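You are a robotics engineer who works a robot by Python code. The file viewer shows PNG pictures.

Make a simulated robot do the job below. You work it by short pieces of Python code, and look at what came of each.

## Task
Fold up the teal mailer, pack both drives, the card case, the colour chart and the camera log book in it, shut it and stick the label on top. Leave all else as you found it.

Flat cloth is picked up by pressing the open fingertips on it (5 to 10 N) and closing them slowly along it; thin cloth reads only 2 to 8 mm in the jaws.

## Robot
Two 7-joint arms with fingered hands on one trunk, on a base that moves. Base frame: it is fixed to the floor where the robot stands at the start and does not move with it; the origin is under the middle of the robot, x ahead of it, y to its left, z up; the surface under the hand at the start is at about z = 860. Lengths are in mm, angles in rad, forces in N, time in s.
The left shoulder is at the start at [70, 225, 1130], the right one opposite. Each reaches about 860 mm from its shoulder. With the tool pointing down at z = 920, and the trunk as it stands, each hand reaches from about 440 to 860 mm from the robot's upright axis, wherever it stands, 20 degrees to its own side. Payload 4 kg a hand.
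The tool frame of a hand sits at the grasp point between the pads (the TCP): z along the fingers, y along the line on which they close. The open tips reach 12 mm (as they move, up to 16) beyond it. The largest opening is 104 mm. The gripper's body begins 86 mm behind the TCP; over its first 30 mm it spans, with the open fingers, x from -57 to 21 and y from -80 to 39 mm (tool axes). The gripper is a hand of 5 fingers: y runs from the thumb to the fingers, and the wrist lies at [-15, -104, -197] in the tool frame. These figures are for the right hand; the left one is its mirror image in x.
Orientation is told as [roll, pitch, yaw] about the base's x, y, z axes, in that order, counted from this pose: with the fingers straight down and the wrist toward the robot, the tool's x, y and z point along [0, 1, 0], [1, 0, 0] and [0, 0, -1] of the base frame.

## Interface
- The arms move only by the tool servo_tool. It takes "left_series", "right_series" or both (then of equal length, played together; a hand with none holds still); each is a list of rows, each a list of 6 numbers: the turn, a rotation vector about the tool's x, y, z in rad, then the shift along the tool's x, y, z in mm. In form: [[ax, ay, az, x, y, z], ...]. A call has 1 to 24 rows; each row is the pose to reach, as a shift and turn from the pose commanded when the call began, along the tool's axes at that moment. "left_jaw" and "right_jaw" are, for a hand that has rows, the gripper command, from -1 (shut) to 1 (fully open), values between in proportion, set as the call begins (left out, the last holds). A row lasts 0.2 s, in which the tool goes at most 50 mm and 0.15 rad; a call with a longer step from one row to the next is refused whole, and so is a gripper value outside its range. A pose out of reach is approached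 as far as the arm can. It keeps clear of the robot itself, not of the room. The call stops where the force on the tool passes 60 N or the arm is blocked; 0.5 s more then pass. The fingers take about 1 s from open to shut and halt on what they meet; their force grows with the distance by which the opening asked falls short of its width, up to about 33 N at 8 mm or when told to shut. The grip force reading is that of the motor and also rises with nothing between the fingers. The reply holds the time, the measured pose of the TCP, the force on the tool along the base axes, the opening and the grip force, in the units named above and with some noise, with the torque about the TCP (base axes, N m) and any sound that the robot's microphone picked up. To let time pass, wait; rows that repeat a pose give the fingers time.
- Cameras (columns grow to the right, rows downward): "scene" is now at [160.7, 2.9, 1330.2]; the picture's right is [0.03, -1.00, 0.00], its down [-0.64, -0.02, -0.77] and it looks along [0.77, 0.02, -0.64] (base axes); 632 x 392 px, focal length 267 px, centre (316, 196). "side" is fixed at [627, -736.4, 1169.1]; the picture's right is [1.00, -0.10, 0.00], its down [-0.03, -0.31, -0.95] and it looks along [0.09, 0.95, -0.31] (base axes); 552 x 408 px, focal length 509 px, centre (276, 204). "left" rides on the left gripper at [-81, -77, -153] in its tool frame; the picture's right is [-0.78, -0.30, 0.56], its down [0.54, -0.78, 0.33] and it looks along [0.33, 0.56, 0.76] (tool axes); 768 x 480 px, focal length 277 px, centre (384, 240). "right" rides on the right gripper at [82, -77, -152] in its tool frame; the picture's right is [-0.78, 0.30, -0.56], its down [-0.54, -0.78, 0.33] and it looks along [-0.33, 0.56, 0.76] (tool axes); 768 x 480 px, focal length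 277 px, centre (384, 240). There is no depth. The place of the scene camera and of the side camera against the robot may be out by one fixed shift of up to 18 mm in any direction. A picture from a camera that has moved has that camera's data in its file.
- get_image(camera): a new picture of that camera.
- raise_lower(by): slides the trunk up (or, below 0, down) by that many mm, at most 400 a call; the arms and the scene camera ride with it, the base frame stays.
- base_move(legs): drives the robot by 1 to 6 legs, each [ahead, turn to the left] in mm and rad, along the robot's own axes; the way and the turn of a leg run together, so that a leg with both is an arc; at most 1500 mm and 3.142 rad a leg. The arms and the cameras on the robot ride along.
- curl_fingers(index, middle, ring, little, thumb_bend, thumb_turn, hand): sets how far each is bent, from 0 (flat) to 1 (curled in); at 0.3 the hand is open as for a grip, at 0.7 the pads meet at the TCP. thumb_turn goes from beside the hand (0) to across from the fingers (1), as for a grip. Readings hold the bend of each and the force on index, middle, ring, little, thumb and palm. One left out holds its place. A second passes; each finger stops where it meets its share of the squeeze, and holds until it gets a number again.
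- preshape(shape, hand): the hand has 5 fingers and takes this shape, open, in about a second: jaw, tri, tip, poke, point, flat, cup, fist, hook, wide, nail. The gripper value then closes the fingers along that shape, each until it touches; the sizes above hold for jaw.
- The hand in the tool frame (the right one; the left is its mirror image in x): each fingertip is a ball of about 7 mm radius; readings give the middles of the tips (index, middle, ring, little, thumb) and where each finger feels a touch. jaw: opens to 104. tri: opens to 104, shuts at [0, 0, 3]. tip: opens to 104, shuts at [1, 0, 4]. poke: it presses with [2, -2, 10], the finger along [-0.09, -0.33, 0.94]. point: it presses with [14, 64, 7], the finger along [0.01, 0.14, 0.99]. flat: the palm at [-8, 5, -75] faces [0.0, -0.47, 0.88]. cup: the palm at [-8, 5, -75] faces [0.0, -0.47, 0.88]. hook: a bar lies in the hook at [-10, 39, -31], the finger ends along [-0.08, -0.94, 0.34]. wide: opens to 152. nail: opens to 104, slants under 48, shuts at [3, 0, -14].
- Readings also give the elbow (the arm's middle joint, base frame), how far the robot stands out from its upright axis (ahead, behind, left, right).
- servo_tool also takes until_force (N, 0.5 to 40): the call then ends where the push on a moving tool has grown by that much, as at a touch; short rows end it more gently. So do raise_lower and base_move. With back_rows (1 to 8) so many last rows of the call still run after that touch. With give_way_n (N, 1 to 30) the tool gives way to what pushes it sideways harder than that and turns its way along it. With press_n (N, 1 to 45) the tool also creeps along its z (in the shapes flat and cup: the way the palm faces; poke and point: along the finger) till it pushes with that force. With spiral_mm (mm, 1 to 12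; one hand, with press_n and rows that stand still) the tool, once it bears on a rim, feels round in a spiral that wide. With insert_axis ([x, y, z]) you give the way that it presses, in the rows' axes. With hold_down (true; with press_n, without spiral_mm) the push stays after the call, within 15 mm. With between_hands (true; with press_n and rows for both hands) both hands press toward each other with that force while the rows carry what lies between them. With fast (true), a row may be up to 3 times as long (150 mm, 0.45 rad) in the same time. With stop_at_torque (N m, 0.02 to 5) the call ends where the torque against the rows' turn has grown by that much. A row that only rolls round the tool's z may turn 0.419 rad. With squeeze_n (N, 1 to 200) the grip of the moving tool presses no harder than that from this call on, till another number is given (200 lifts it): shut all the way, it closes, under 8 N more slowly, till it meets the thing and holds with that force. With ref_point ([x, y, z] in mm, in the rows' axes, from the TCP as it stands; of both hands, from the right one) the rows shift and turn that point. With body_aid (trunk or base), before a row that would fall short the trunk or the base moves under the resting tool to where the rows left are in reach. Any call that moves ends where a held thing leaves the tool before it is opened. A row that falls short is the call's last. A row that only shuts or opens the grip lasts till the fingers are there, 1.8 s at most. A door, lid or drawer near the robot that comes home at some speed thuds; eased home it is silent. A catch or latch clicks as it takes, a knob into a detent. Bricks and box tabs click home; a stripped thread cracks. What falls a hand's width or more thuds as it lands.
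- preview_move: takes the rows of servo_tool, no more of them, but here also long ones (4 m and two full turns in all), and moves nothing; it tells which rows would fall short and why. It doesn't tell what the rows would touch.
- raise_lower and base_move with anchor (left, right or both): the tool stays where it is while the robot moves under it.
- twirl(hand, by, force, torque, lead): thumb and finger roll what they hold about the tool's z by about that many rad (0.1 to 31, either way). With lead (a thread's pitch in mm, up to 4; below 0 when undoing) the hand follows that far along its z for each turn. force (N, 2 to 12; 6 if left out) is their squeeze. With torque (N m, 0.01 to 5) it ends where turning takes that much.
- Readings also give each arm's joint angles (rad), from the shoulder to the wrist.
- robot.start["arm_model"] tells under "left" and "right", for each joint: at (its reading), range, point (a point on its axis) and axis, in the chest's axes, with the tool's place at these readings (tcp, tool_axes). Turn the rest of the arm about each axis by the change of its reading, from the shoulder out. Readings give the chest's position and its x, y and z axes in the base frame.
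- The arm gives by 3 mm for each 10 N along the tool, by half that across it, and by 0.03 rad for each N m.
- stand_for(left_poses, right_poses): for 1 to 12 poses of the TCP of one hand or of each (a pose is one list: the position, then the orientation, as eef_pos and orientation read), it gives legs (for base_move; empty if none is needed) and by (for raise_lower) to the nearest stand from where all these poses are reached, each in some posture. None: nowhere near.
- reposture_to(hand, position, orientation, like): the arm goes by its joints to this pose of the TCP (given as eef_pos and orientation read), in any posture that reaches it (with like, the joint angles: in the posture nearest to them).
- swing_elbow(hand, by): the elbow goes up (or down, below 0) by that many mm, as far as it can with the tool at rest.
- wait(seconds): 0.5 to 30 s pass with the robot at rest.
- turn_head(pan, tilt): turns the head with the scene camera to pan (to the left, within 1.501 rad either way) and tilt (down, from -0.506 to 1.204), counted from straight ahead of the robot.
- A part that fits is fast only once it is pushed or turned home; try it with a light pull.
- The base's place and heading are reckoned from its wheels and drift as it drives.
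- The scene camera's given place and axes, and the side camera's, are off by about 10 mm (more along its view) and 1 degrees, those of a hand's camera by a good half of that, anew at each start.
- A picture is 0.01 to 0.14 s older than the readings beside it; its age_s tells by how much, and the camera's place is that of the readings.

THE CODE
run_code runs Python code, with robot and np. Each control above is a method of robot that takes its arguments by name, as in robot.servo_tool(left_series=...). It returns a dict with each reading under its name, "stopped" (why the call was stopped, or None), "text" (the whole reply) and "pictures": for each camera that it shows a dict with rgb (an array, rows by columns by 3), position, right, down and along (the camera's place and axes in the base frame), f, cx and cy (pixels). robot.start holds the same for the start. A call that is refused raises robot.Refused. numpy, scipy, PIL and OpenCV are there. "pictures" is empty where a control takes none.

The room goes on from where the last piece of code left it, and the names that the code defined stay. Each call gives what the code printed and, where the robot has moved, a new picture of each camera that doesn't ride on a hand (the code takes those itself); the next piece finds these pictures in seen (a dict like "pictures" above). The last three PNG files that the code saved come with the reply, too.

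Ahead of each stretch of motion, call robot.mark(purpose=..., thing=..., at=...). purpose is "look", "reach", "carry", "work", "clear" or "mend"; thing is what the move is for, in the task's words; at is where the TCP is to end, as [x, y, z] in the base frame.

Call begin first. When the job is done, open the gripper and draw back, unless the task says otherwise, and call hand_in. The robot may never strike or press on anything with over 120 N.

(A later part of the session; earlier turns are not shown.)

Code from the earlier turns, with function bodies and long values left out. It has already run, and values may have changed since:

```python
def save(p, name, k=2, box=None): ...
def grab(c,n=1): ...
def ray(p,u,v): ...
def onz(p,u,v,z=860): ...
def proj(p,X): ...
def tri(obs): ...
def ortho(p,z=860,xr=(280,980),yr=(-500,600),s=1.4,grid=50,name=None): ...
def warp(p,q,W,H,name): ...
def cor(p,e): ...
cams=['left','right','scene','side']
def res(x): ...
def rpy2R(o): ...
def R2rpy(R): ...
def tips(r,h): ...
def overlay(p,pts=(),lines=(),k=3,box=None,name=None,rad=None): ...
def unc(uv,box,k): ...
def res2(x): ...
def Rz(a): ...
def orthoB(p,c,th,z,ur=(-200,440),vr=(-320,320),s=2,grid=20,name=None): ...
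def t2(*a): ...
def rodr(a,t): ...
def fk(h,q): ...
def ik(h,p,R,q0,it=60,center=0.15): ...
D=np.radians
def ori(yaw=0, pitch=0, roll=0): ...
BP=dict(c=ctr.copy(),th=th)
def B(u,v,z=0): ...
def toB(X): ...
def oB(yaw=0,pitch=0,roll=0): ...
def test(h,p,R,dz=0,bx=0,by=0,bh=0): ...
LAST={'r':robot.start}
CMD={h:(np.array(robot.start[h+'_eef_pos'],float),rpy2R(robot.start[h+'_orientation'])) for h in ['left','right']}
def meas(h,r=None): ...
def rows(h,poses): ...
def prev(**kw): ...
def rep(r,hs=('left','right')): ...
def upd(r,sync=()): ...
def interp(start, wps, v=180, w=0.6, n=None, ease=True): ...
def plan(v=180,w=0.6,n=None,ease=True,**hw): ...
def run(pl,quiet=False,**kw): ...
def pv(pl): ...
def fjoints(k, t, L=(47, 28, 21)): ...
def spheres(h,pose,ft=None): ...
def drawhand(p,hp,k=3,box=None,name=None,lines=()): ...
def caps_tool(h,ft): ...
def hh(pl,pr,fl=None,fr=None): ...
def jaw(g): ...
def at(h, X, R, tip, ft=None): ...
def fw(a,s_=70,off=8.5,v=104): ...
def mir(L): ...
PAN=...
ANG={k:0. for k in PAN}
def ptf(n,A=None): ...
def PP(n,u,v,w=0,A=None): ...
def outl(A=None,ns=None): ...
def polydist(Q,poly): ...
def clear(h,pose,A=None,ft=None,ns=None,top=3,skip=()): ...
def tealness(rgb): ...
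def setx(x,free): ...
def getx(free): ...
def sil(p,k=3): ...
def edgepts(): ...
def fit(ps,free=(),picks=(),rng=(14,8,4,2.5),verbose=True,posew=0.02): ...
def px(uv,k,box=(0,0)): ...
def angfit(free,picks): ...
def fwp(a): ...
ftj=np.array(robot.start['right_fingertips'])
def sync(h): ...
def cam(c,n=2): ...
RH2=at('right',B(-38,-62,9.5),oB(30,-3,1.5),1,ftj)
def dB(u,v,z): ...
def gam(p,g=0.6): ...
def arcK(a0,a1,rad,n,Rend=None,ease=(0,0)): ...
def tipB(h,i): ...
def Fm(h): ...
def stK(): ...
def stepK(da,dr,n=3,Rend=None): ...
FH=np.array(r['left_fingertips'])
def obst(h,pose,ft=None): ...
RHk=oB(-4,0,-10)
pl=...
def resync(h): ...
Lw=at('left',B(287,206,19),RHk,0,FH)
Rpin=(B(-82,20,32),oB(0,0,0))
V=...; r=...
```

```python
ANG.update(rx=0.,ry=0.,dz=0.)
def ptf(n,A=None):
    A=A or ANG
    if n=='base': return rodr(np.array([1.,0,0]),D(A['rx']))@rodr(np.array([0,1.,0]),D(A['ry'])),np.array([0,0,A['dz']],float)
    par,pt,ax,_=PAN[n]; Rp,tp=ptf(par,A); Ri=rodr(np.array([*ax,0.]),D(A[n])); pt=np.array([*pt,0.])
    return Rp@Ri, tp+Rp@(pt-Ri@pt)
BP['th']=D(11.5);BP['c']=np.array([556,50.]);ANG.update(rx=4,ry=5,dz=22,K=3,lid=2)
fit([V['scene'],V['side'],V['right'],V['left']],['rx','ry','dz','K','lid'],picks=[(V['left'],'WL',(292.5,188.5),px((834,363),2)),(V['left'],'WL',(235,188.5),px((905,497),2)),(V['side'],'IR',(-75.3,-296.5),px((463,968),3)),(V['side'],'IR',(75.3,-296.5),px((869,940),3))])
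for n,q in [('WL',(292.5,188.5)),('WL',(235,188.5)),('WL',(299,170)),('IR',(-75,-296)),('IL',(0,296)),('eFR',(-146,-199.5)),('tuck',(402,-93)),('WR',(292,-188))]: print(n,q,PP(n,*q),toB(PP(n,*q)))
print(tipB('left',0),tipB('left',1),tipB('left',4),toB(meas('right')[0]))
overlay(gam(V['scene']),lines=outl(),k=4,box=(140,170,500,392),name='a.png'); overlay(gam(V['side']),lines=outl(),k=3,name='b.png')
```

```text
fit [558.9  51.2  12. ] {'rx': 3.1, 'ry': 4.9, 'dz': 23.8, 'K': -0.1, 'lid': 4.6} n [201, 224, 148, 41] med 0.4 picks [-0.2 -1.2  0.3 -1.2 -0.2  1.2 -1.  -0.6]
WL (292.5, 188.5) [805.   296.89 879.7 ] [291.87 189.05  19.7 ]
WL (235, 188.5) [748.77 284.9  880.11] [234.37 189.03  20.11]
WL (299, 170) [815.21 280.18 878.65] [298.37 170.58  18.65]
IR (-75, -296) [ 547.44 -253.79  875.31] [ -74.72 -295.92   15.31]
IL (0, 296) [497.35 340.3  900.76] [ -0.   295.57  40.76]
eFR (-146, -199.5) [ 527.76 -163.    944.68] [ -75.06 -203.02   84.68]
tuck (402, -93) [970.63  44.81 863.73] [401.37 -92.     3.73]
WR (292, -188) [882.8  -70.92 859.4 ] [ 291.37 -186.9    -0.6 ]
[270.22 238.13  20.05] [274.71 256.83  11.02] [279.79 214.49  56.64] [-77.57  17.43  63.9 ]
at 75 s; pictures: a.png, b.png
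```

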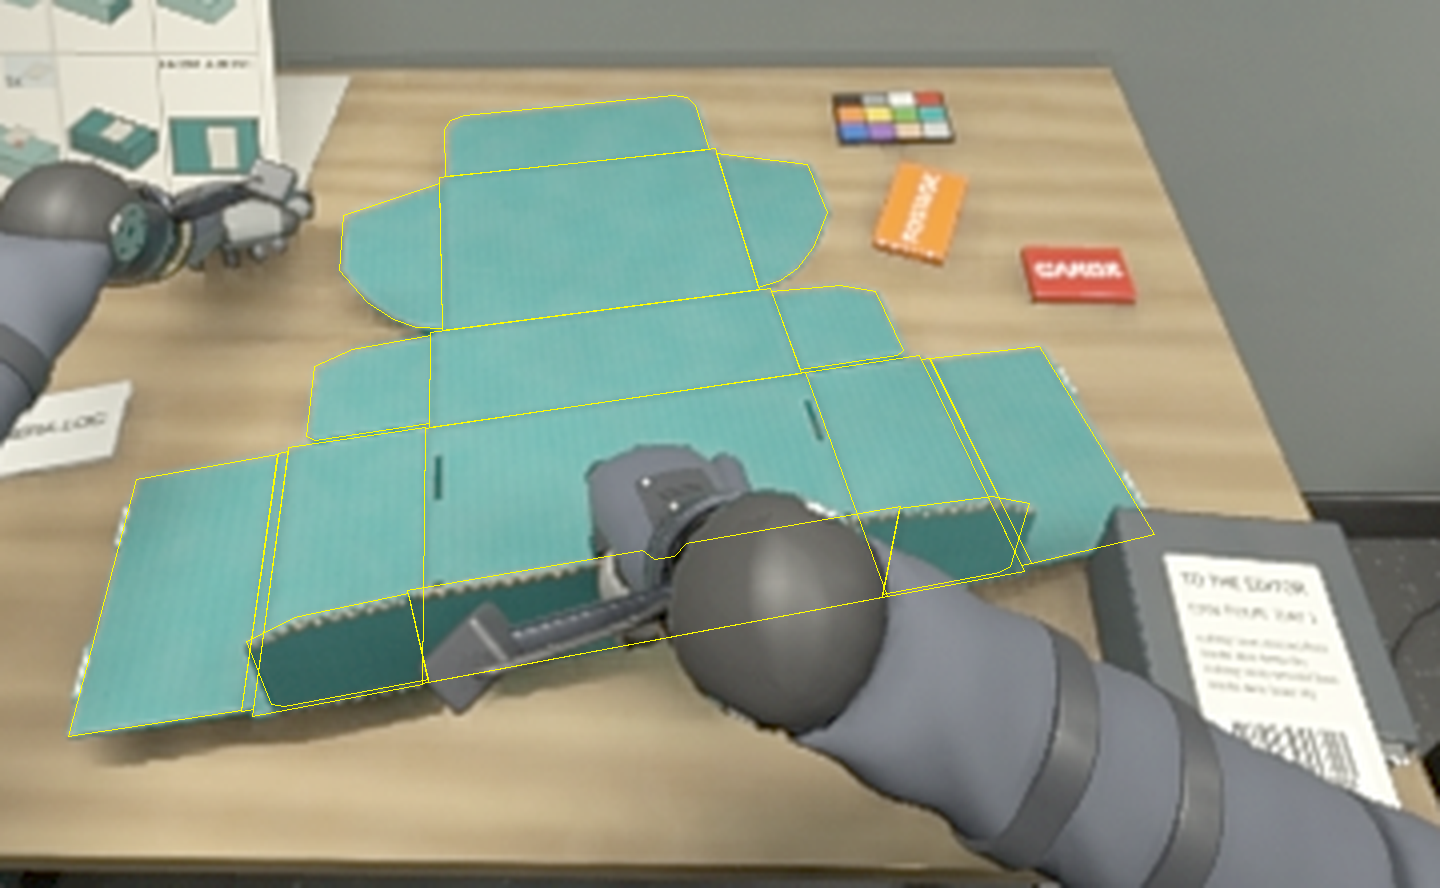

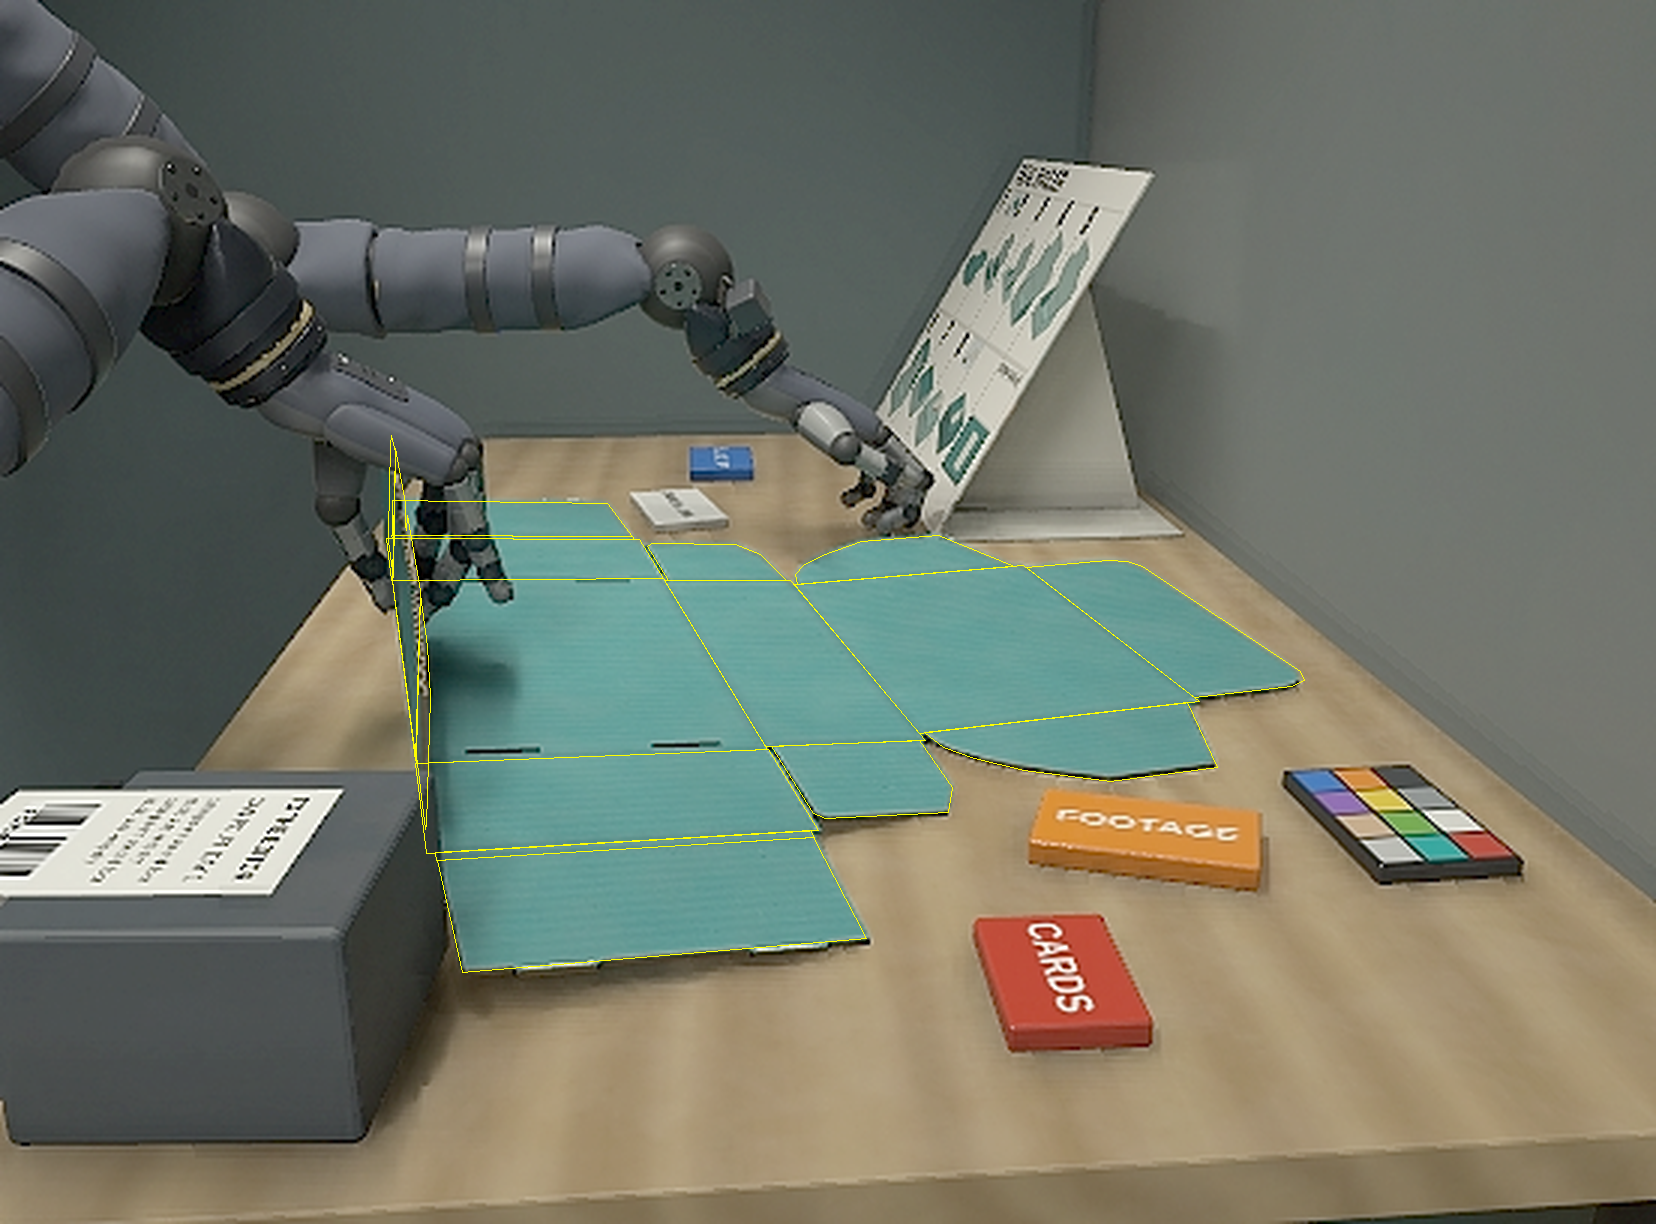

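```python
FH=np.array(LAST['r']['left_fingertips']); print(FH)
RHk=oB(-2,0,-4); p,R=CMD['right']
resync('left')
pl=plan(right=[(p+[3,0,17],ori(17,0,11.5))],left=[at('left',B(286,208,17.5),RHk,0,FH)],n=5)
r=run(pl)
V={c:cam(c,2) for c in cams}; ANG.update(rx=6,dz=38,ry=7)
fit([V['scene'],V['side'],V['right'],V['left']],['rx','ry','dz','K','lid'],rng=(20,12,8,4,2.5))
for n,q in [('WL',(292.5,188.5)),('WL',(299,170)),('IR',(-75,-296))]: print(n,q,PP(n,*q),toB(PP(n,*q)))
print(tipB('left',0),tipB('left',1),tipB('left',4))
overlay(gam(V['left']),lines=outl(),k=2,name='a.png'); overlay(gam(V['side']),lines=outl(),k=6,box=(200,90,450,280),name='b.png')
```

```text
[[ -8.1  32.3 -15.9]
 [ 11.8  37.1 -10.2]
 [ 28.5  31.4 -15.4]
 [ 47.2  20.8 -30.2]
 [-37.8  41.4 -47.9]]
t 76.6 stopped: None
R B [-75.7  16.   81.8] rpy [11.7 -0.2 17.2] F(B) [ 1.2  0.3 -1. ] gap 0.0 ff [10.7, 3.3, 4.4, 0.1, 18.1, 0.0] q [ 0.4  0.3 -1.   2.1  0.2 -1.5  0.9]
L B [254.5 215.7   1.1] rpy [-4.2 -0.3 10. ] F(B) [ 0.4 -0.2  0.1] gap 29.4 ff [0.1, 0.0, 0.0, 0.0, 0.0, 0.0] q [ 0.7  0.4 -0.5  1.   0.4 -0.9  0.4]
  > right_touch: [[6.1, -2.2, 4.1], [-10.5, -2.9, 2.9], [-27.6, -5.3, -1.1], -, [0.7, -6.0, 3.2]]
  > left joints allow a turn about the tool's z of: [0.873, -1.222]
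  > right joints allow a turn about the tool's z of: [0.873, -4.014]
fit [561.   51.2  11.3] {'rx': 5.5, 'ry': 5.9, 'dz': 37.7, 'K': -0.2, 'lid': 4.5} n [209, 196, 163, 22] med 0.41 picks []
WL (292.5, 188.5) [809.7 294.4 895.7] [291.53 189.66  35.7 ]
WL (299, 170) [819.68 277.63 893.74] [298.02 171.26  33.74]
IR (-75, -296) [ 545.85 -253.05  878.2 ] [ -74.6  -295.39   18.2 ]
[281.76 211.56  17.71] [287.05 230.88  10.6 ] [290.05 184.07  51.84]
at 77 s; pictures: scene, side, a.png, b.png
```

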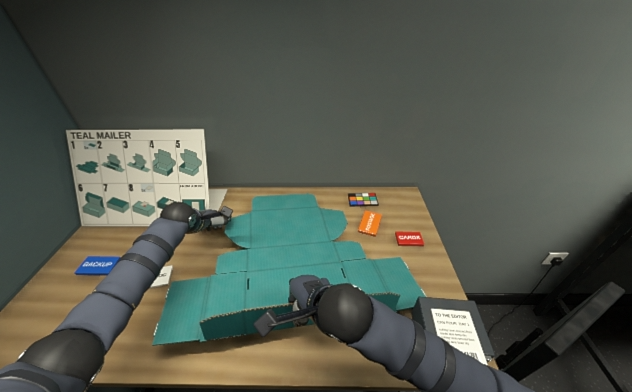

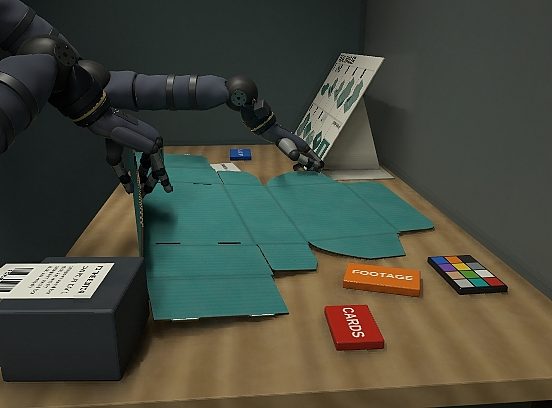

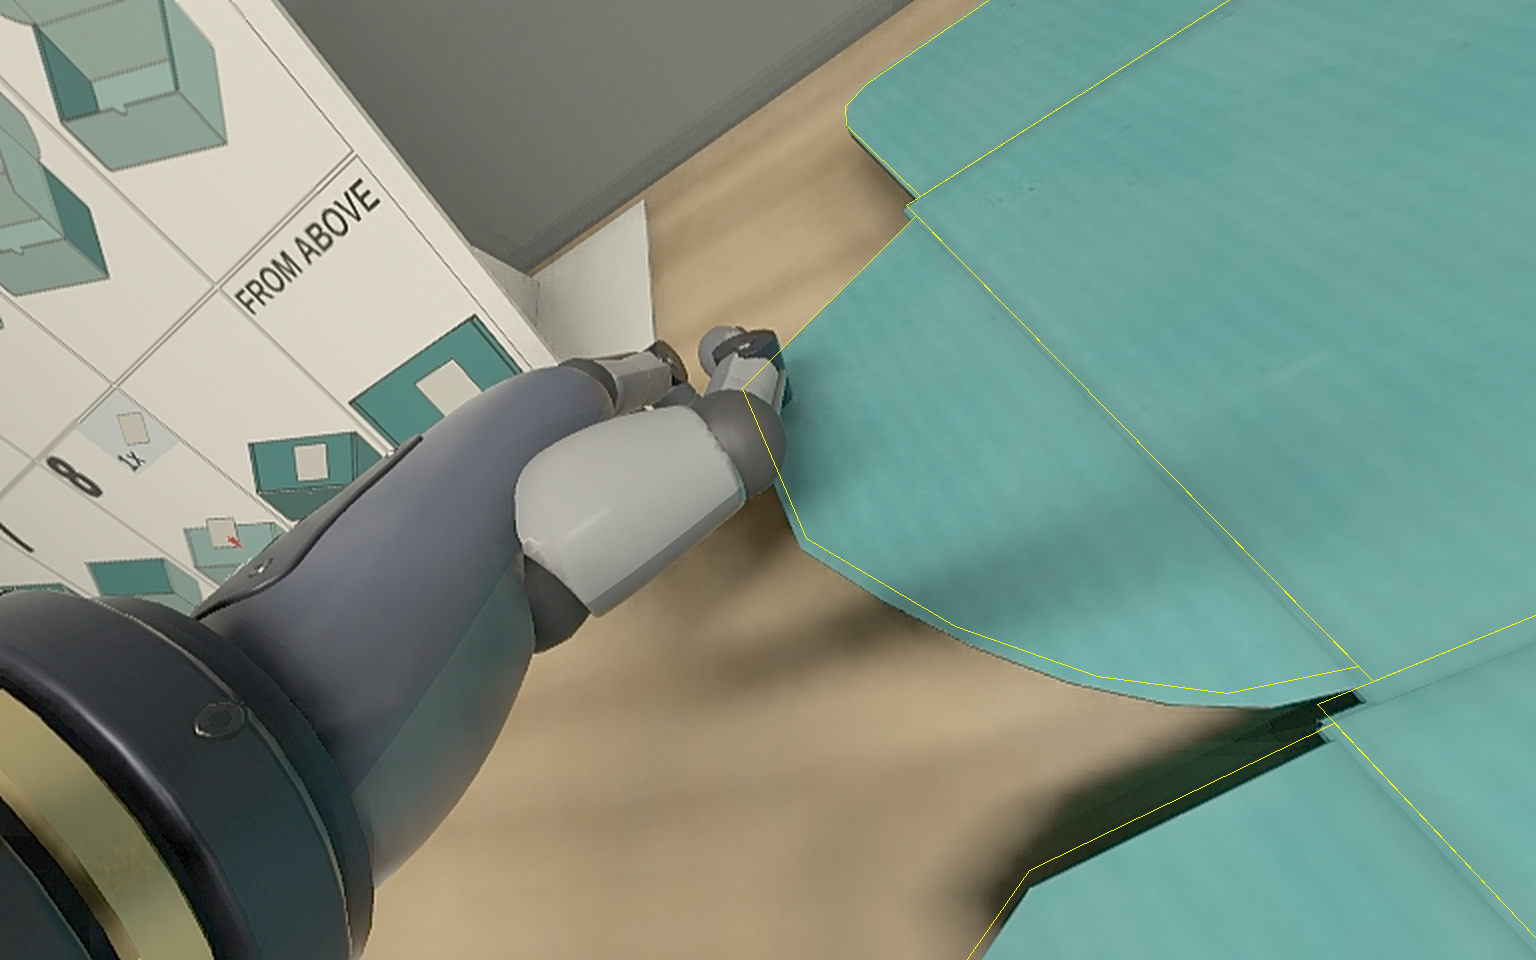

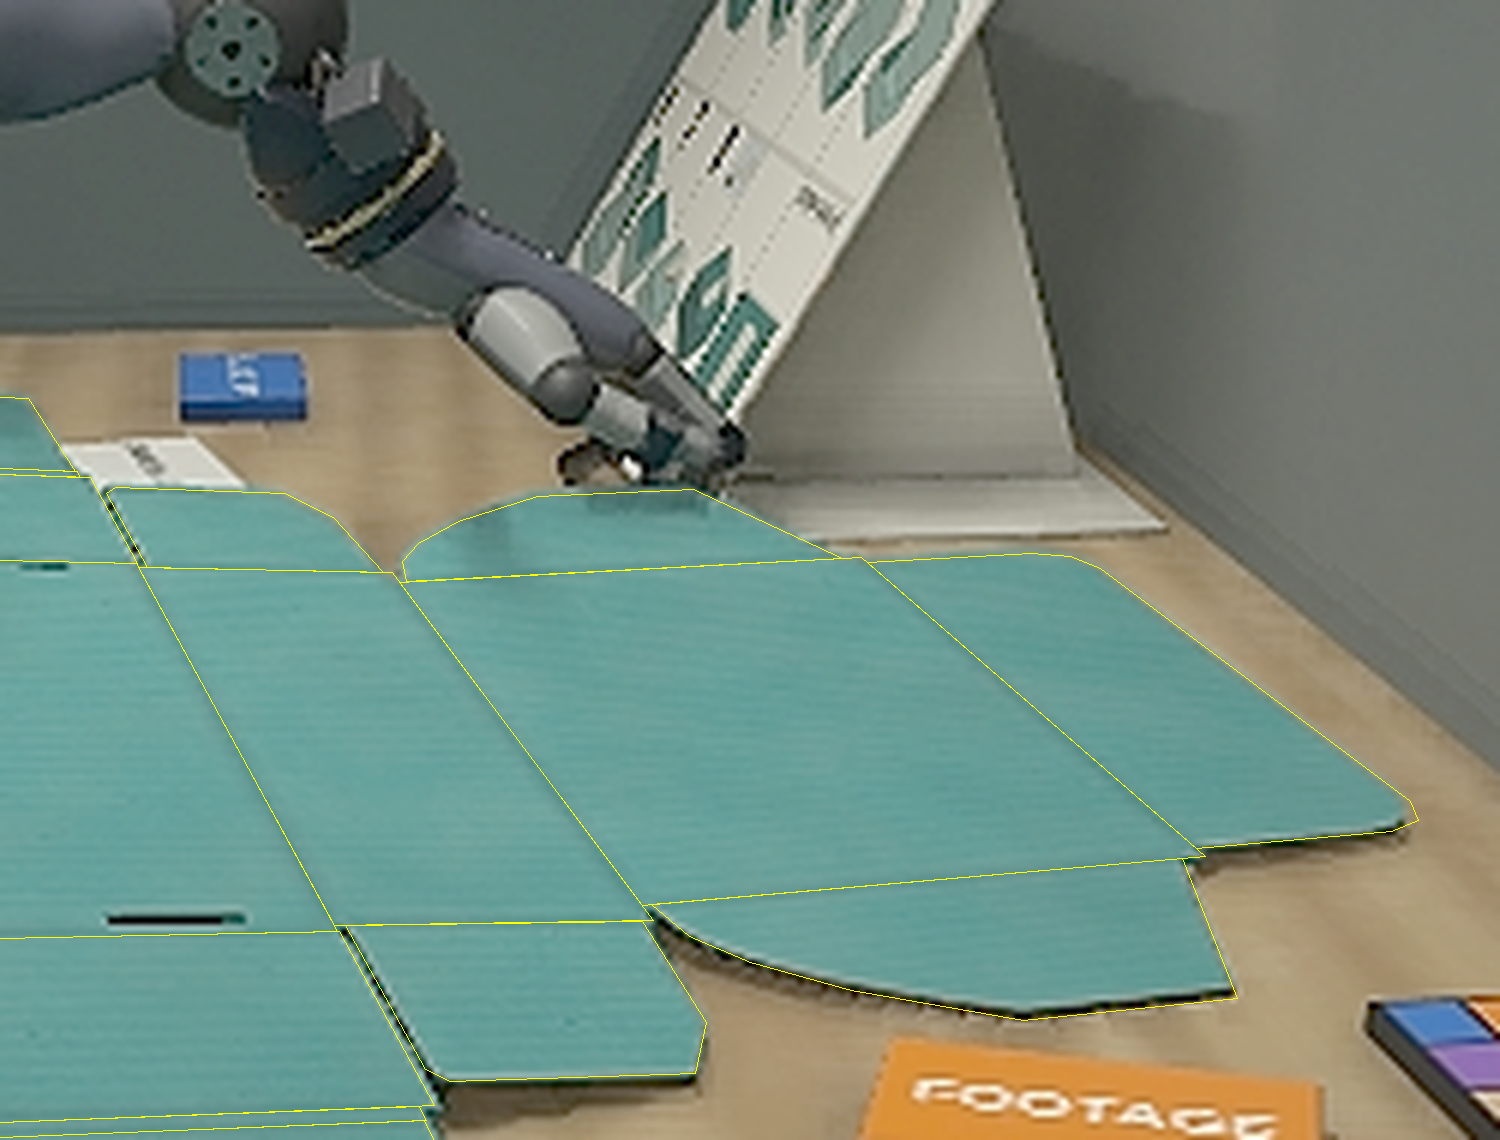

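```python
t=tipB('left',0); p,R=CMD['left']
pl=plan(left=[(p+dB(286-t[0],166-t[1],0),R)],v=70)
print([clear('left',q,top=2,ns=['WL','lid']) for q in pl['left']][-1])
robot.mark(purpose='reach',thing='teal mailer, under the lid wing',at=pl['left'][-1][0].round().tolist())
r=run(pl); print(tipB('left',0))
robot.mark(purpose='work',thing='teal mailer, set it down',at=Rpin[0].round().tolist())
r=run(plan(right=[(Rpin[0]+[4,1,0],ori(17.3,0,1))],left=[(CMD['left'][0]+[0,0,3],CMD['left'][1])],n=6))
V={c:cam(c,2) for c in cams}; ANG.update(rx=0,dz=0,ry=0,K=3,lid=4,WL=3)
fit([V['scene'],V['side'],V['right'],V['left']],['rx','ry','dz','K','lid','WL'],rng=(20,12,8,4,2.5)); print(tipB('left',0))
overlay(gam(V['left']),lines=outl(),k=2,name='a.png'); overlay(gam(V['side']),lines=outl(),k=3,name='b.png')
```

```text
[(-2, 'WL', 'ix2'), (3, 'table', 'md3')]
t 77.7 stopped: None
L B [254.2 173.6   1.5] rpy [-4.3 -0.3 10.1] F(B) [0.1 0.6 0.4] gap 29.4 ff [0.1, 0.0, 0.1, 0.0, 0.0, 0.0] q [ 0.7  0.3 -0.5  1.   0.4 -0.9  0.4]
  > right_touch: [[6.7, -1.4, 4.2], [-9.8, -4.2, 3.3], [-27.7, -5.4, -0.7], -, [-0.1, -4.7, 3.7]]
  > left joints allow a turn about the tool's z of: [0.873, -1.047]
[286.3  165.98  18.12]
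t 79.4 stopped: None
R B [-76.4  21.4  32.5] rpy [ 1.  -0.1 17.2] F(B) [-1.   0.3  0. ] gap 0.0 ff [12.1, 3.1, 3.0, 0.0, 19.1, 0.0] q [ 0.5  0.2 -1.2  1.9  0.  -1.5  0.9]
L B [254.8 174.    4.5] rpy [-4.3 -0.3 10.1] F(B) [ 0.7 -0.2  0. ] gap 29.4 ff [0.9, 0.0, 0.0, 0.1, 0.1, 0.1] q [ 0.7  0.3 -0.5  1.   0.4 -0.9  0.4]
  > left_touch: [[-11.1, 44.8, -29.6], -, -, -, -]
  > right_touch: [[5.2, -2.1, 3.2], [-9.7, -3.0, 2.5], [-27.0, -4.7, 0.1], -, [0.3, -4.9, 3.1]]
  > left joints allow a turn about the tool's z of: [0.873, -1.047]
  > right joints allow a turn about the tool's z of: [0.873, -4.014]
fit [563.7  52.5  11.3] {'rx': -0.2, 'ry': -0.4, 'dz': 3.2, 'K': 2.2, 'lid': 8.2, 'WL': 4.7} n [176, 154, 115, 26] med 0.42 picks []
[284.   165.83  21.12]
at 79 s; pictures: scene, side, a.png, b.png
```

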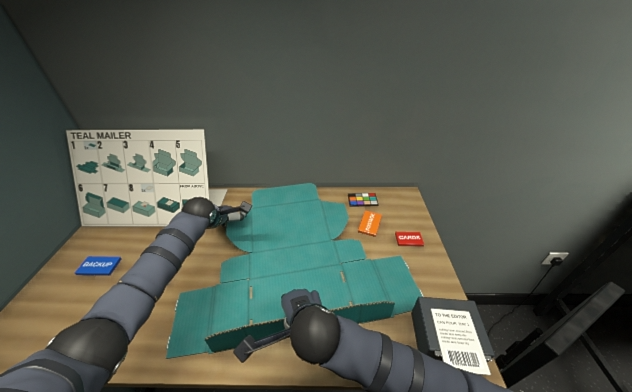

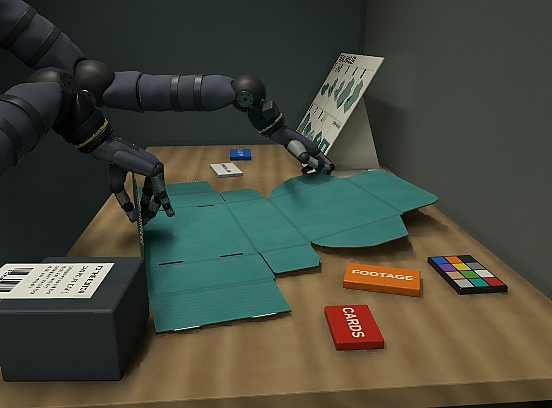

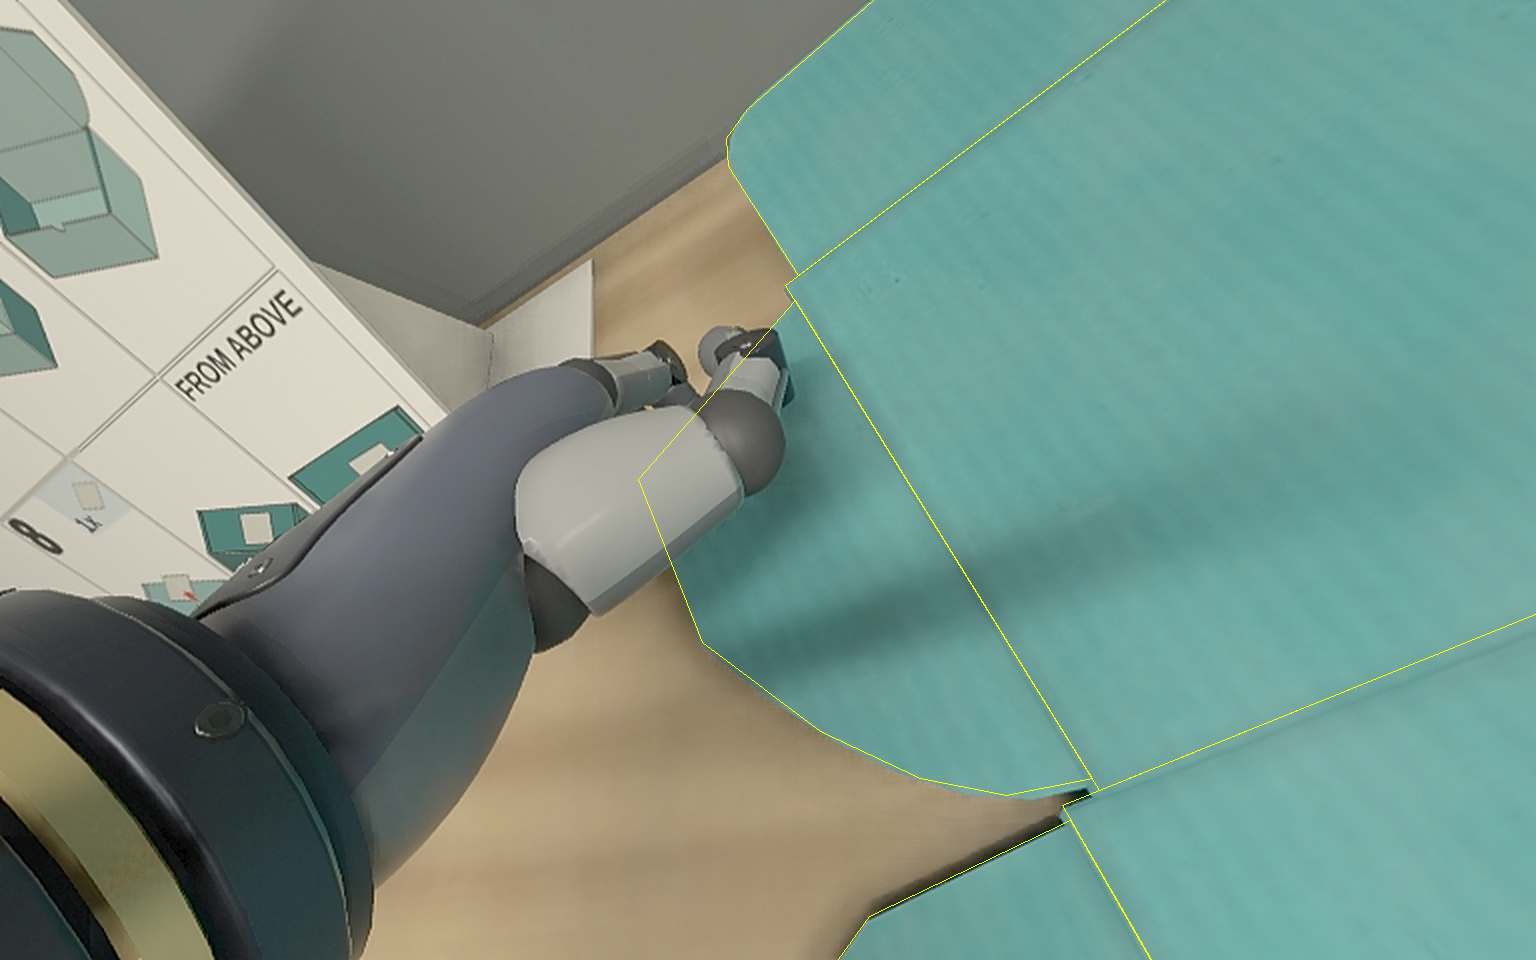

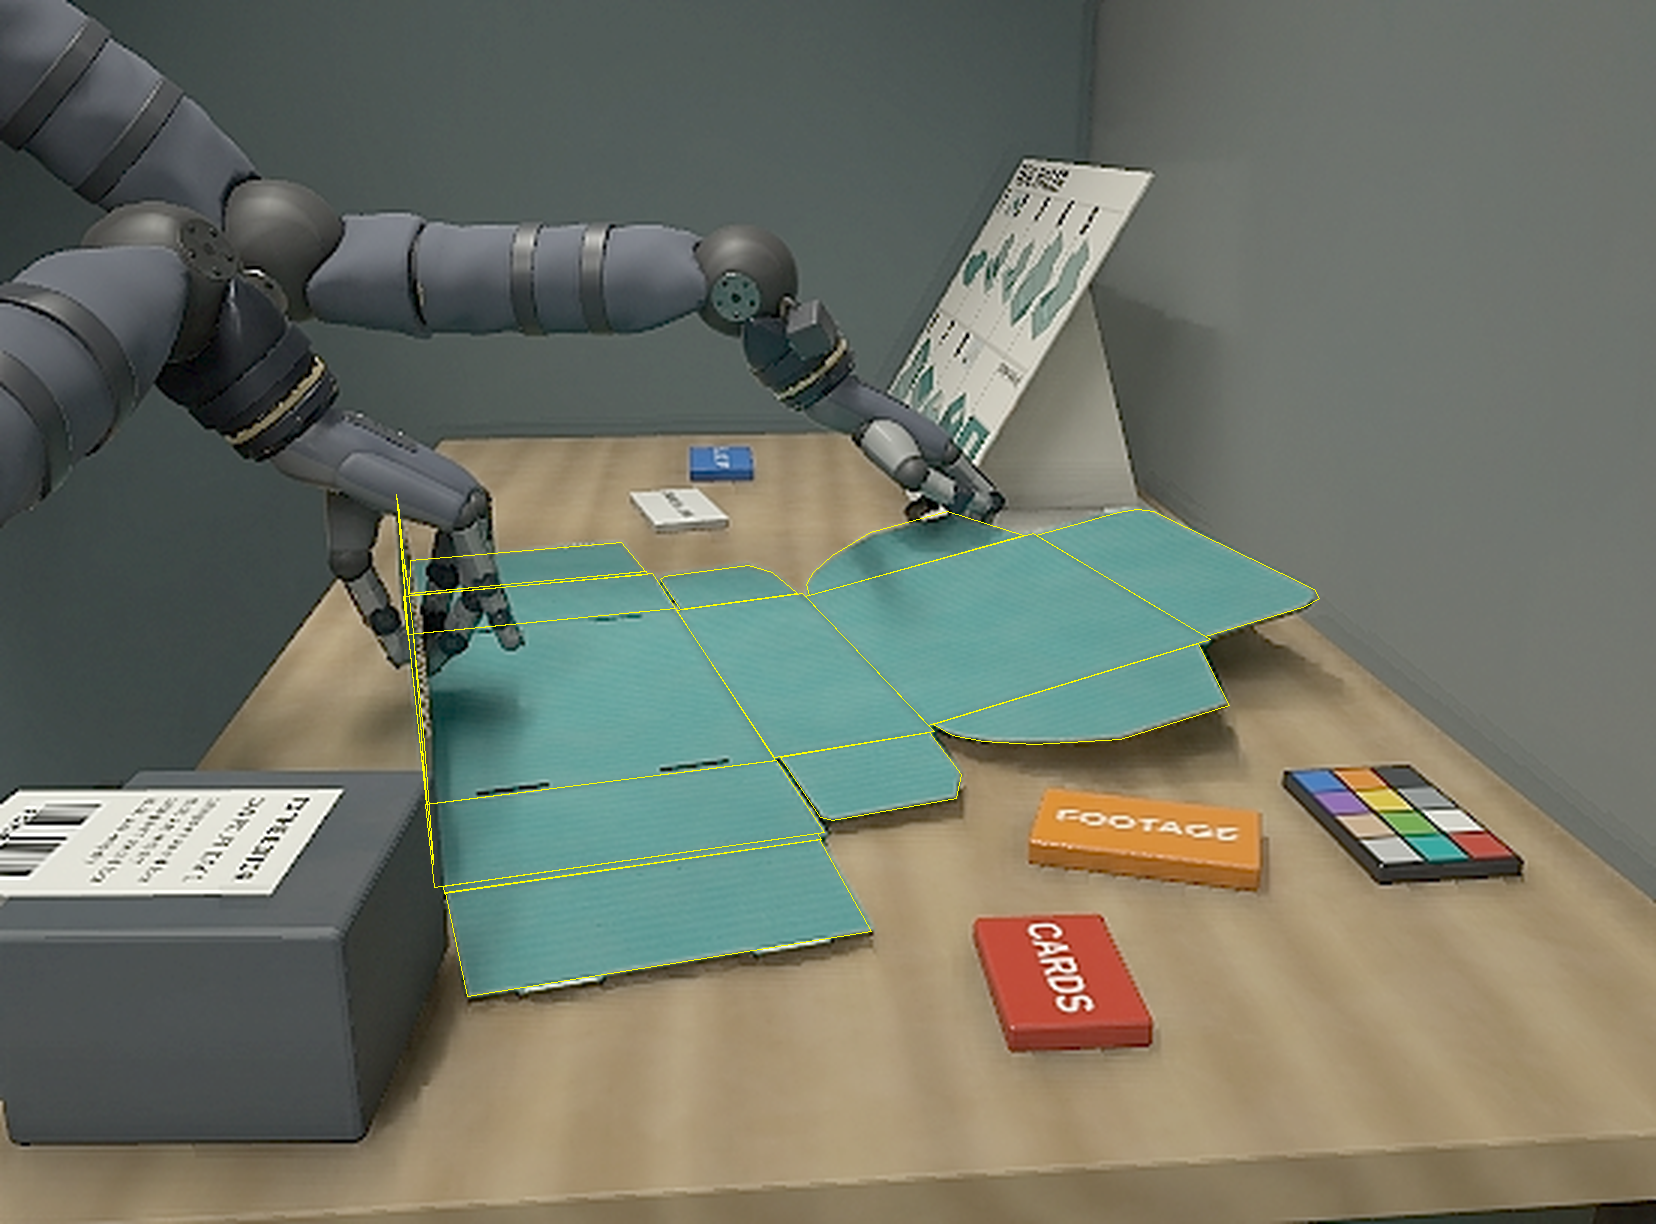

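```python
ANG.update(rx=0,ry=0,dz=0)
RH3=at('right',B(-38,5,13),oB(5,-5,-3.5),1,ftj)
print(clear('right',RH3,{**ANG,'K':134,'lid':4,'WL':0},ft=ftj,top=5))
p,R=CMD['right']
robot.mark(purpose='work',thing='teal mailer, hold the base down',at=RH3[0].round().tolist())
r=run({'right':[(p+[0,0,-2],R)]*2+interp((p+[0,0,-2],R),[RH3],n=5)},right_jaw=1,squeeze_n=200)
print(toB(tips(r,'right')))
p,R=CMD['right']; r=run({'right':[(p+[0,0,-4],R),(p+[0,0,-8],R)]+[(p+[0,0,-10],R)]*3},press_n=20,hold_down=True); print(toB(tips(r,'right')))
V={c:cam(c,2) for c in cams}
fit([V['scene'],V['side'],V['right'],V['left']],['K','lid','WL']); print(tipB('left',0),r['left_finger forces'],r.get('left_touch'))
overlay(gam(V['left']),lines=outl(),k=2,name='a.png')
```

```text
[(-15, 'tuck', 'arm'), (3, 'base', 'ix3'), (5, 'table', 'ix3'), (10, 'lid', 'palm'), (14, 'F', 'ix1')]
t 81.3 stopped: None
R B [-96.2   9.5  21.7] rpy [-3.6  4.8 16. ] F(B) [ 0.4 -0.6  0.4] gap 98.2 ff [0.0, 0.0, 0.0, 0.0, 0.0, 0.0] q [ 0.5  0.2 -1.2  1.9  0.  -1.6  0.9]
  > left_touch: [[-9.4, 41.7, -25.6], -, -, -, -]
  > right joints allow a turn about the tool's z of: [0.698, -4.014]
[[ -38.99   19.41   13.05]
 [ -36.6     3.27   13.69]
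 [ -34.92  -13.05   18.92]
 [ -34.47  -26.76   38.55]
 [-156.09    4.34   25.92]]
t 82.8 stopped: None
R B [-93.5  11.3  16. ] rpy [-3.5  1.7 15.9] F(B) [-4.4 -2.8 22.6] gap 98.0 ff [0.0, 22.3, 0.0, 0.1, 0.1, 0.1] q [ 0.4  0.2 -1.2  1.9 -0.  -1.5  0.9]
  > left_mean force: [0.91, 0.43, -0.37]
  > left_touch: [[-12.2, 43.8, -26.2], -, -, -, -]
  > right_mean force: [-3.75, -2.15, 21.9]
  > right_touch: [-, [-7.1, 59.9, 12.3], -, -, -]
  > right joints allow a turn about the tool's z of: [0.873, -4.014]
[[ -35.99   21.16   10.43]
 [ -34.58    3.81   10.89]
 [ -31.54  -12.46   15.25]
 [ -32.91  -25.18   35.84]
 [-153.63    6.28   17.02]]
fit [561.5  52.   11.4] {'K': 3.3, 'lid': 8.4, 'WL': 2.9} n [213, 202, 78, 26] med 0.4 picks []
[285.23 165.21  23.92] [1.4, 0.0, 0.1, 0.0, 0.0, 0.0] [[-12.2, 43.8, -26.2], None, None, None, None]
at 83 s; pictures: scene, side, a.png
```

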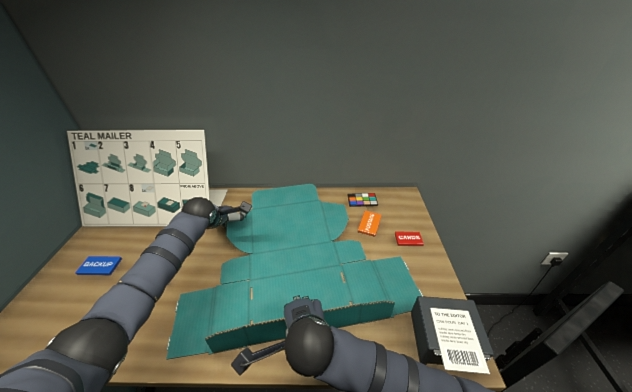

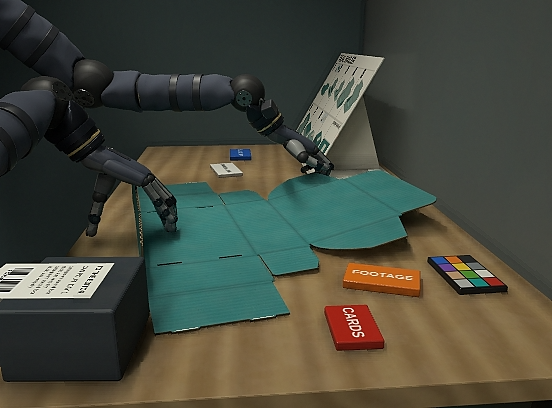

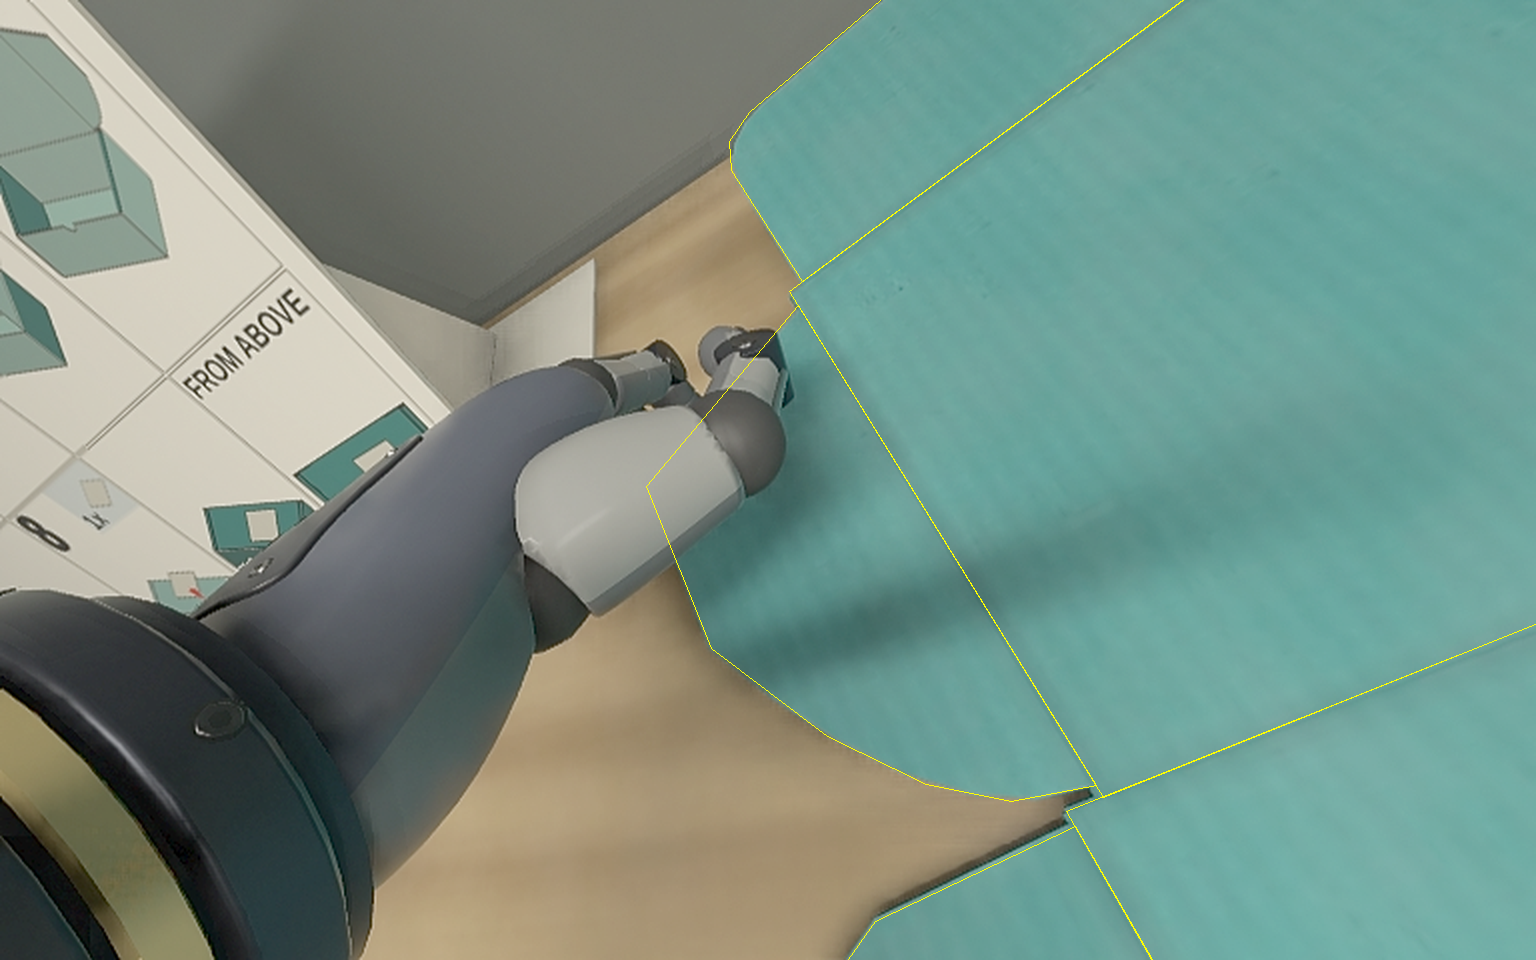

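```python
resync('left')
def kp(K,b,yaw,pit,roll=-6,u=288,v=166):
    A={**ANG,'K':K,'lid':b,'WL':7}; return at('left',PP('WL',u,v,-9.5,A),oB(yaw,pit,roll),0,FH),A
seq=[kp(9,12,-1,0,-4),kp(18,16,-3,2),kp(30,17,-6,4),kp(45,17,-10,7)]
for ps,A in seq+[kp(70,16,-18,9),kp(90,16,-25,10),kp(105,16,-30,10)]:
    q,e,mg,pts=test('left',*ps,170,72,-2,0); print(A['K'],toB(ps[0]).round(),clear('left',ps,A,FH,top=3),clear('right',meas('right'),A,ns=['lid','tuck','WR','WL'],top=2)[-1],hh(ps,meas('right'),FH),round(e),round(mg,2))
pl=plan(left=[s_[0] for s_ in seq],v=80)
if pv(pl):
    robot.mark(purpose='work',thing='teal mailer, raise the back wall and lid',at=pl['left'][-1][0].round().tolist())
    r=run(pl)
    V={c:cam(c,2) for c in cams}; ANG.update(K=45,lid=17,WL=7); fit([V['scene'],V['side'],V['right']],['K','lid'])
    overlay(gam(V['left']),lines=outl(),k=2,name='a.png'); overlay(gam(V['side']),lines=outl(),k=3,name='b.png')
```

```text
9 [248. 174.  39.] [(1, 'WL', 'ix3'), (27, 'lid', 'th3'), (34, 'tuck', 'th3')] (182, 'lid', 'rg2') (226, 'cam', 'ix1') 0 0.99
18 [233. 175.  75.] [(1, 'WL', 'ix3'), (25, 'lid', 'th3'), (31, 'tuck', 'th3')] (178, 'lid', 'rg2') (230, 'cam', 'palm') 0 1.06
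30 [210. 176. 111.] [(1, 'WL', 'ix3'), (22, 'lid', 'th3'), (28, 'tuck', 'th3')] (170, 'lid', 'rg2') (228, 'cam', 'palm') 0 1.01
45 [173. 178. 146.] [(1, 'WL', 'ix3'), (20, 'lid', 'th3'), (25, 'tuck', 'th3')] (159, 'lid', 'rg2') (225, 'cam', 'palm') 0 0.78
70 [ 96. 182. 180.] [(1, 'WL', 'ix3'), (18, 'lid', 'th3'), (23, 'tuck', 'th3')] (133, 'lid', 'rg2') (184, 'cam', 'wrist') 0 0.47
90 [ 28. 185. 181.] [(1, 'WL', 'ix3'), (19, 'lid', 'th3'), (24, 'tuck', 'th3')] (104, 'lid', 'rg1') (150, 'cam', 'cam') 0 0.25
105 [-22. 187. 166.] [(1, 'WL', 'ix3'), (22, 'lid', 'th3'), (27, 'tuck', 'th3')] (76, 'lid', 'lt1') (129, 'cam', 'cam') 0 0.13
every row is in reach
t 85.6 stopped: None
L B [172.3 177.7 144.9] rpy [-5.8 -6.7  1.5] F(B) [ 1.3  0.9 -0.5] gap 29.6 ff [1.9, 0.0, 0.0, 0.0, 0.0, 0.1] q [ 0.6  0.6 -0.4  1.7  0.5 -1.3  0.5]
  > left_touch: [[-9.9, 29.8, -19.1], -, -, -, -]
  > right_touch: [-, [-7.0, 62.5, 11.7], -, -, -]
  > left joints allow a turn about the tool's z of: [2.443, -2.967]
fit [561.7  51.9  11.4] {'K': 39.3, 'lid': 23.0} n [184, 162, 68] med 0.37 picks []
at 86 s; pictures: scene, side, a.png, b.png
```

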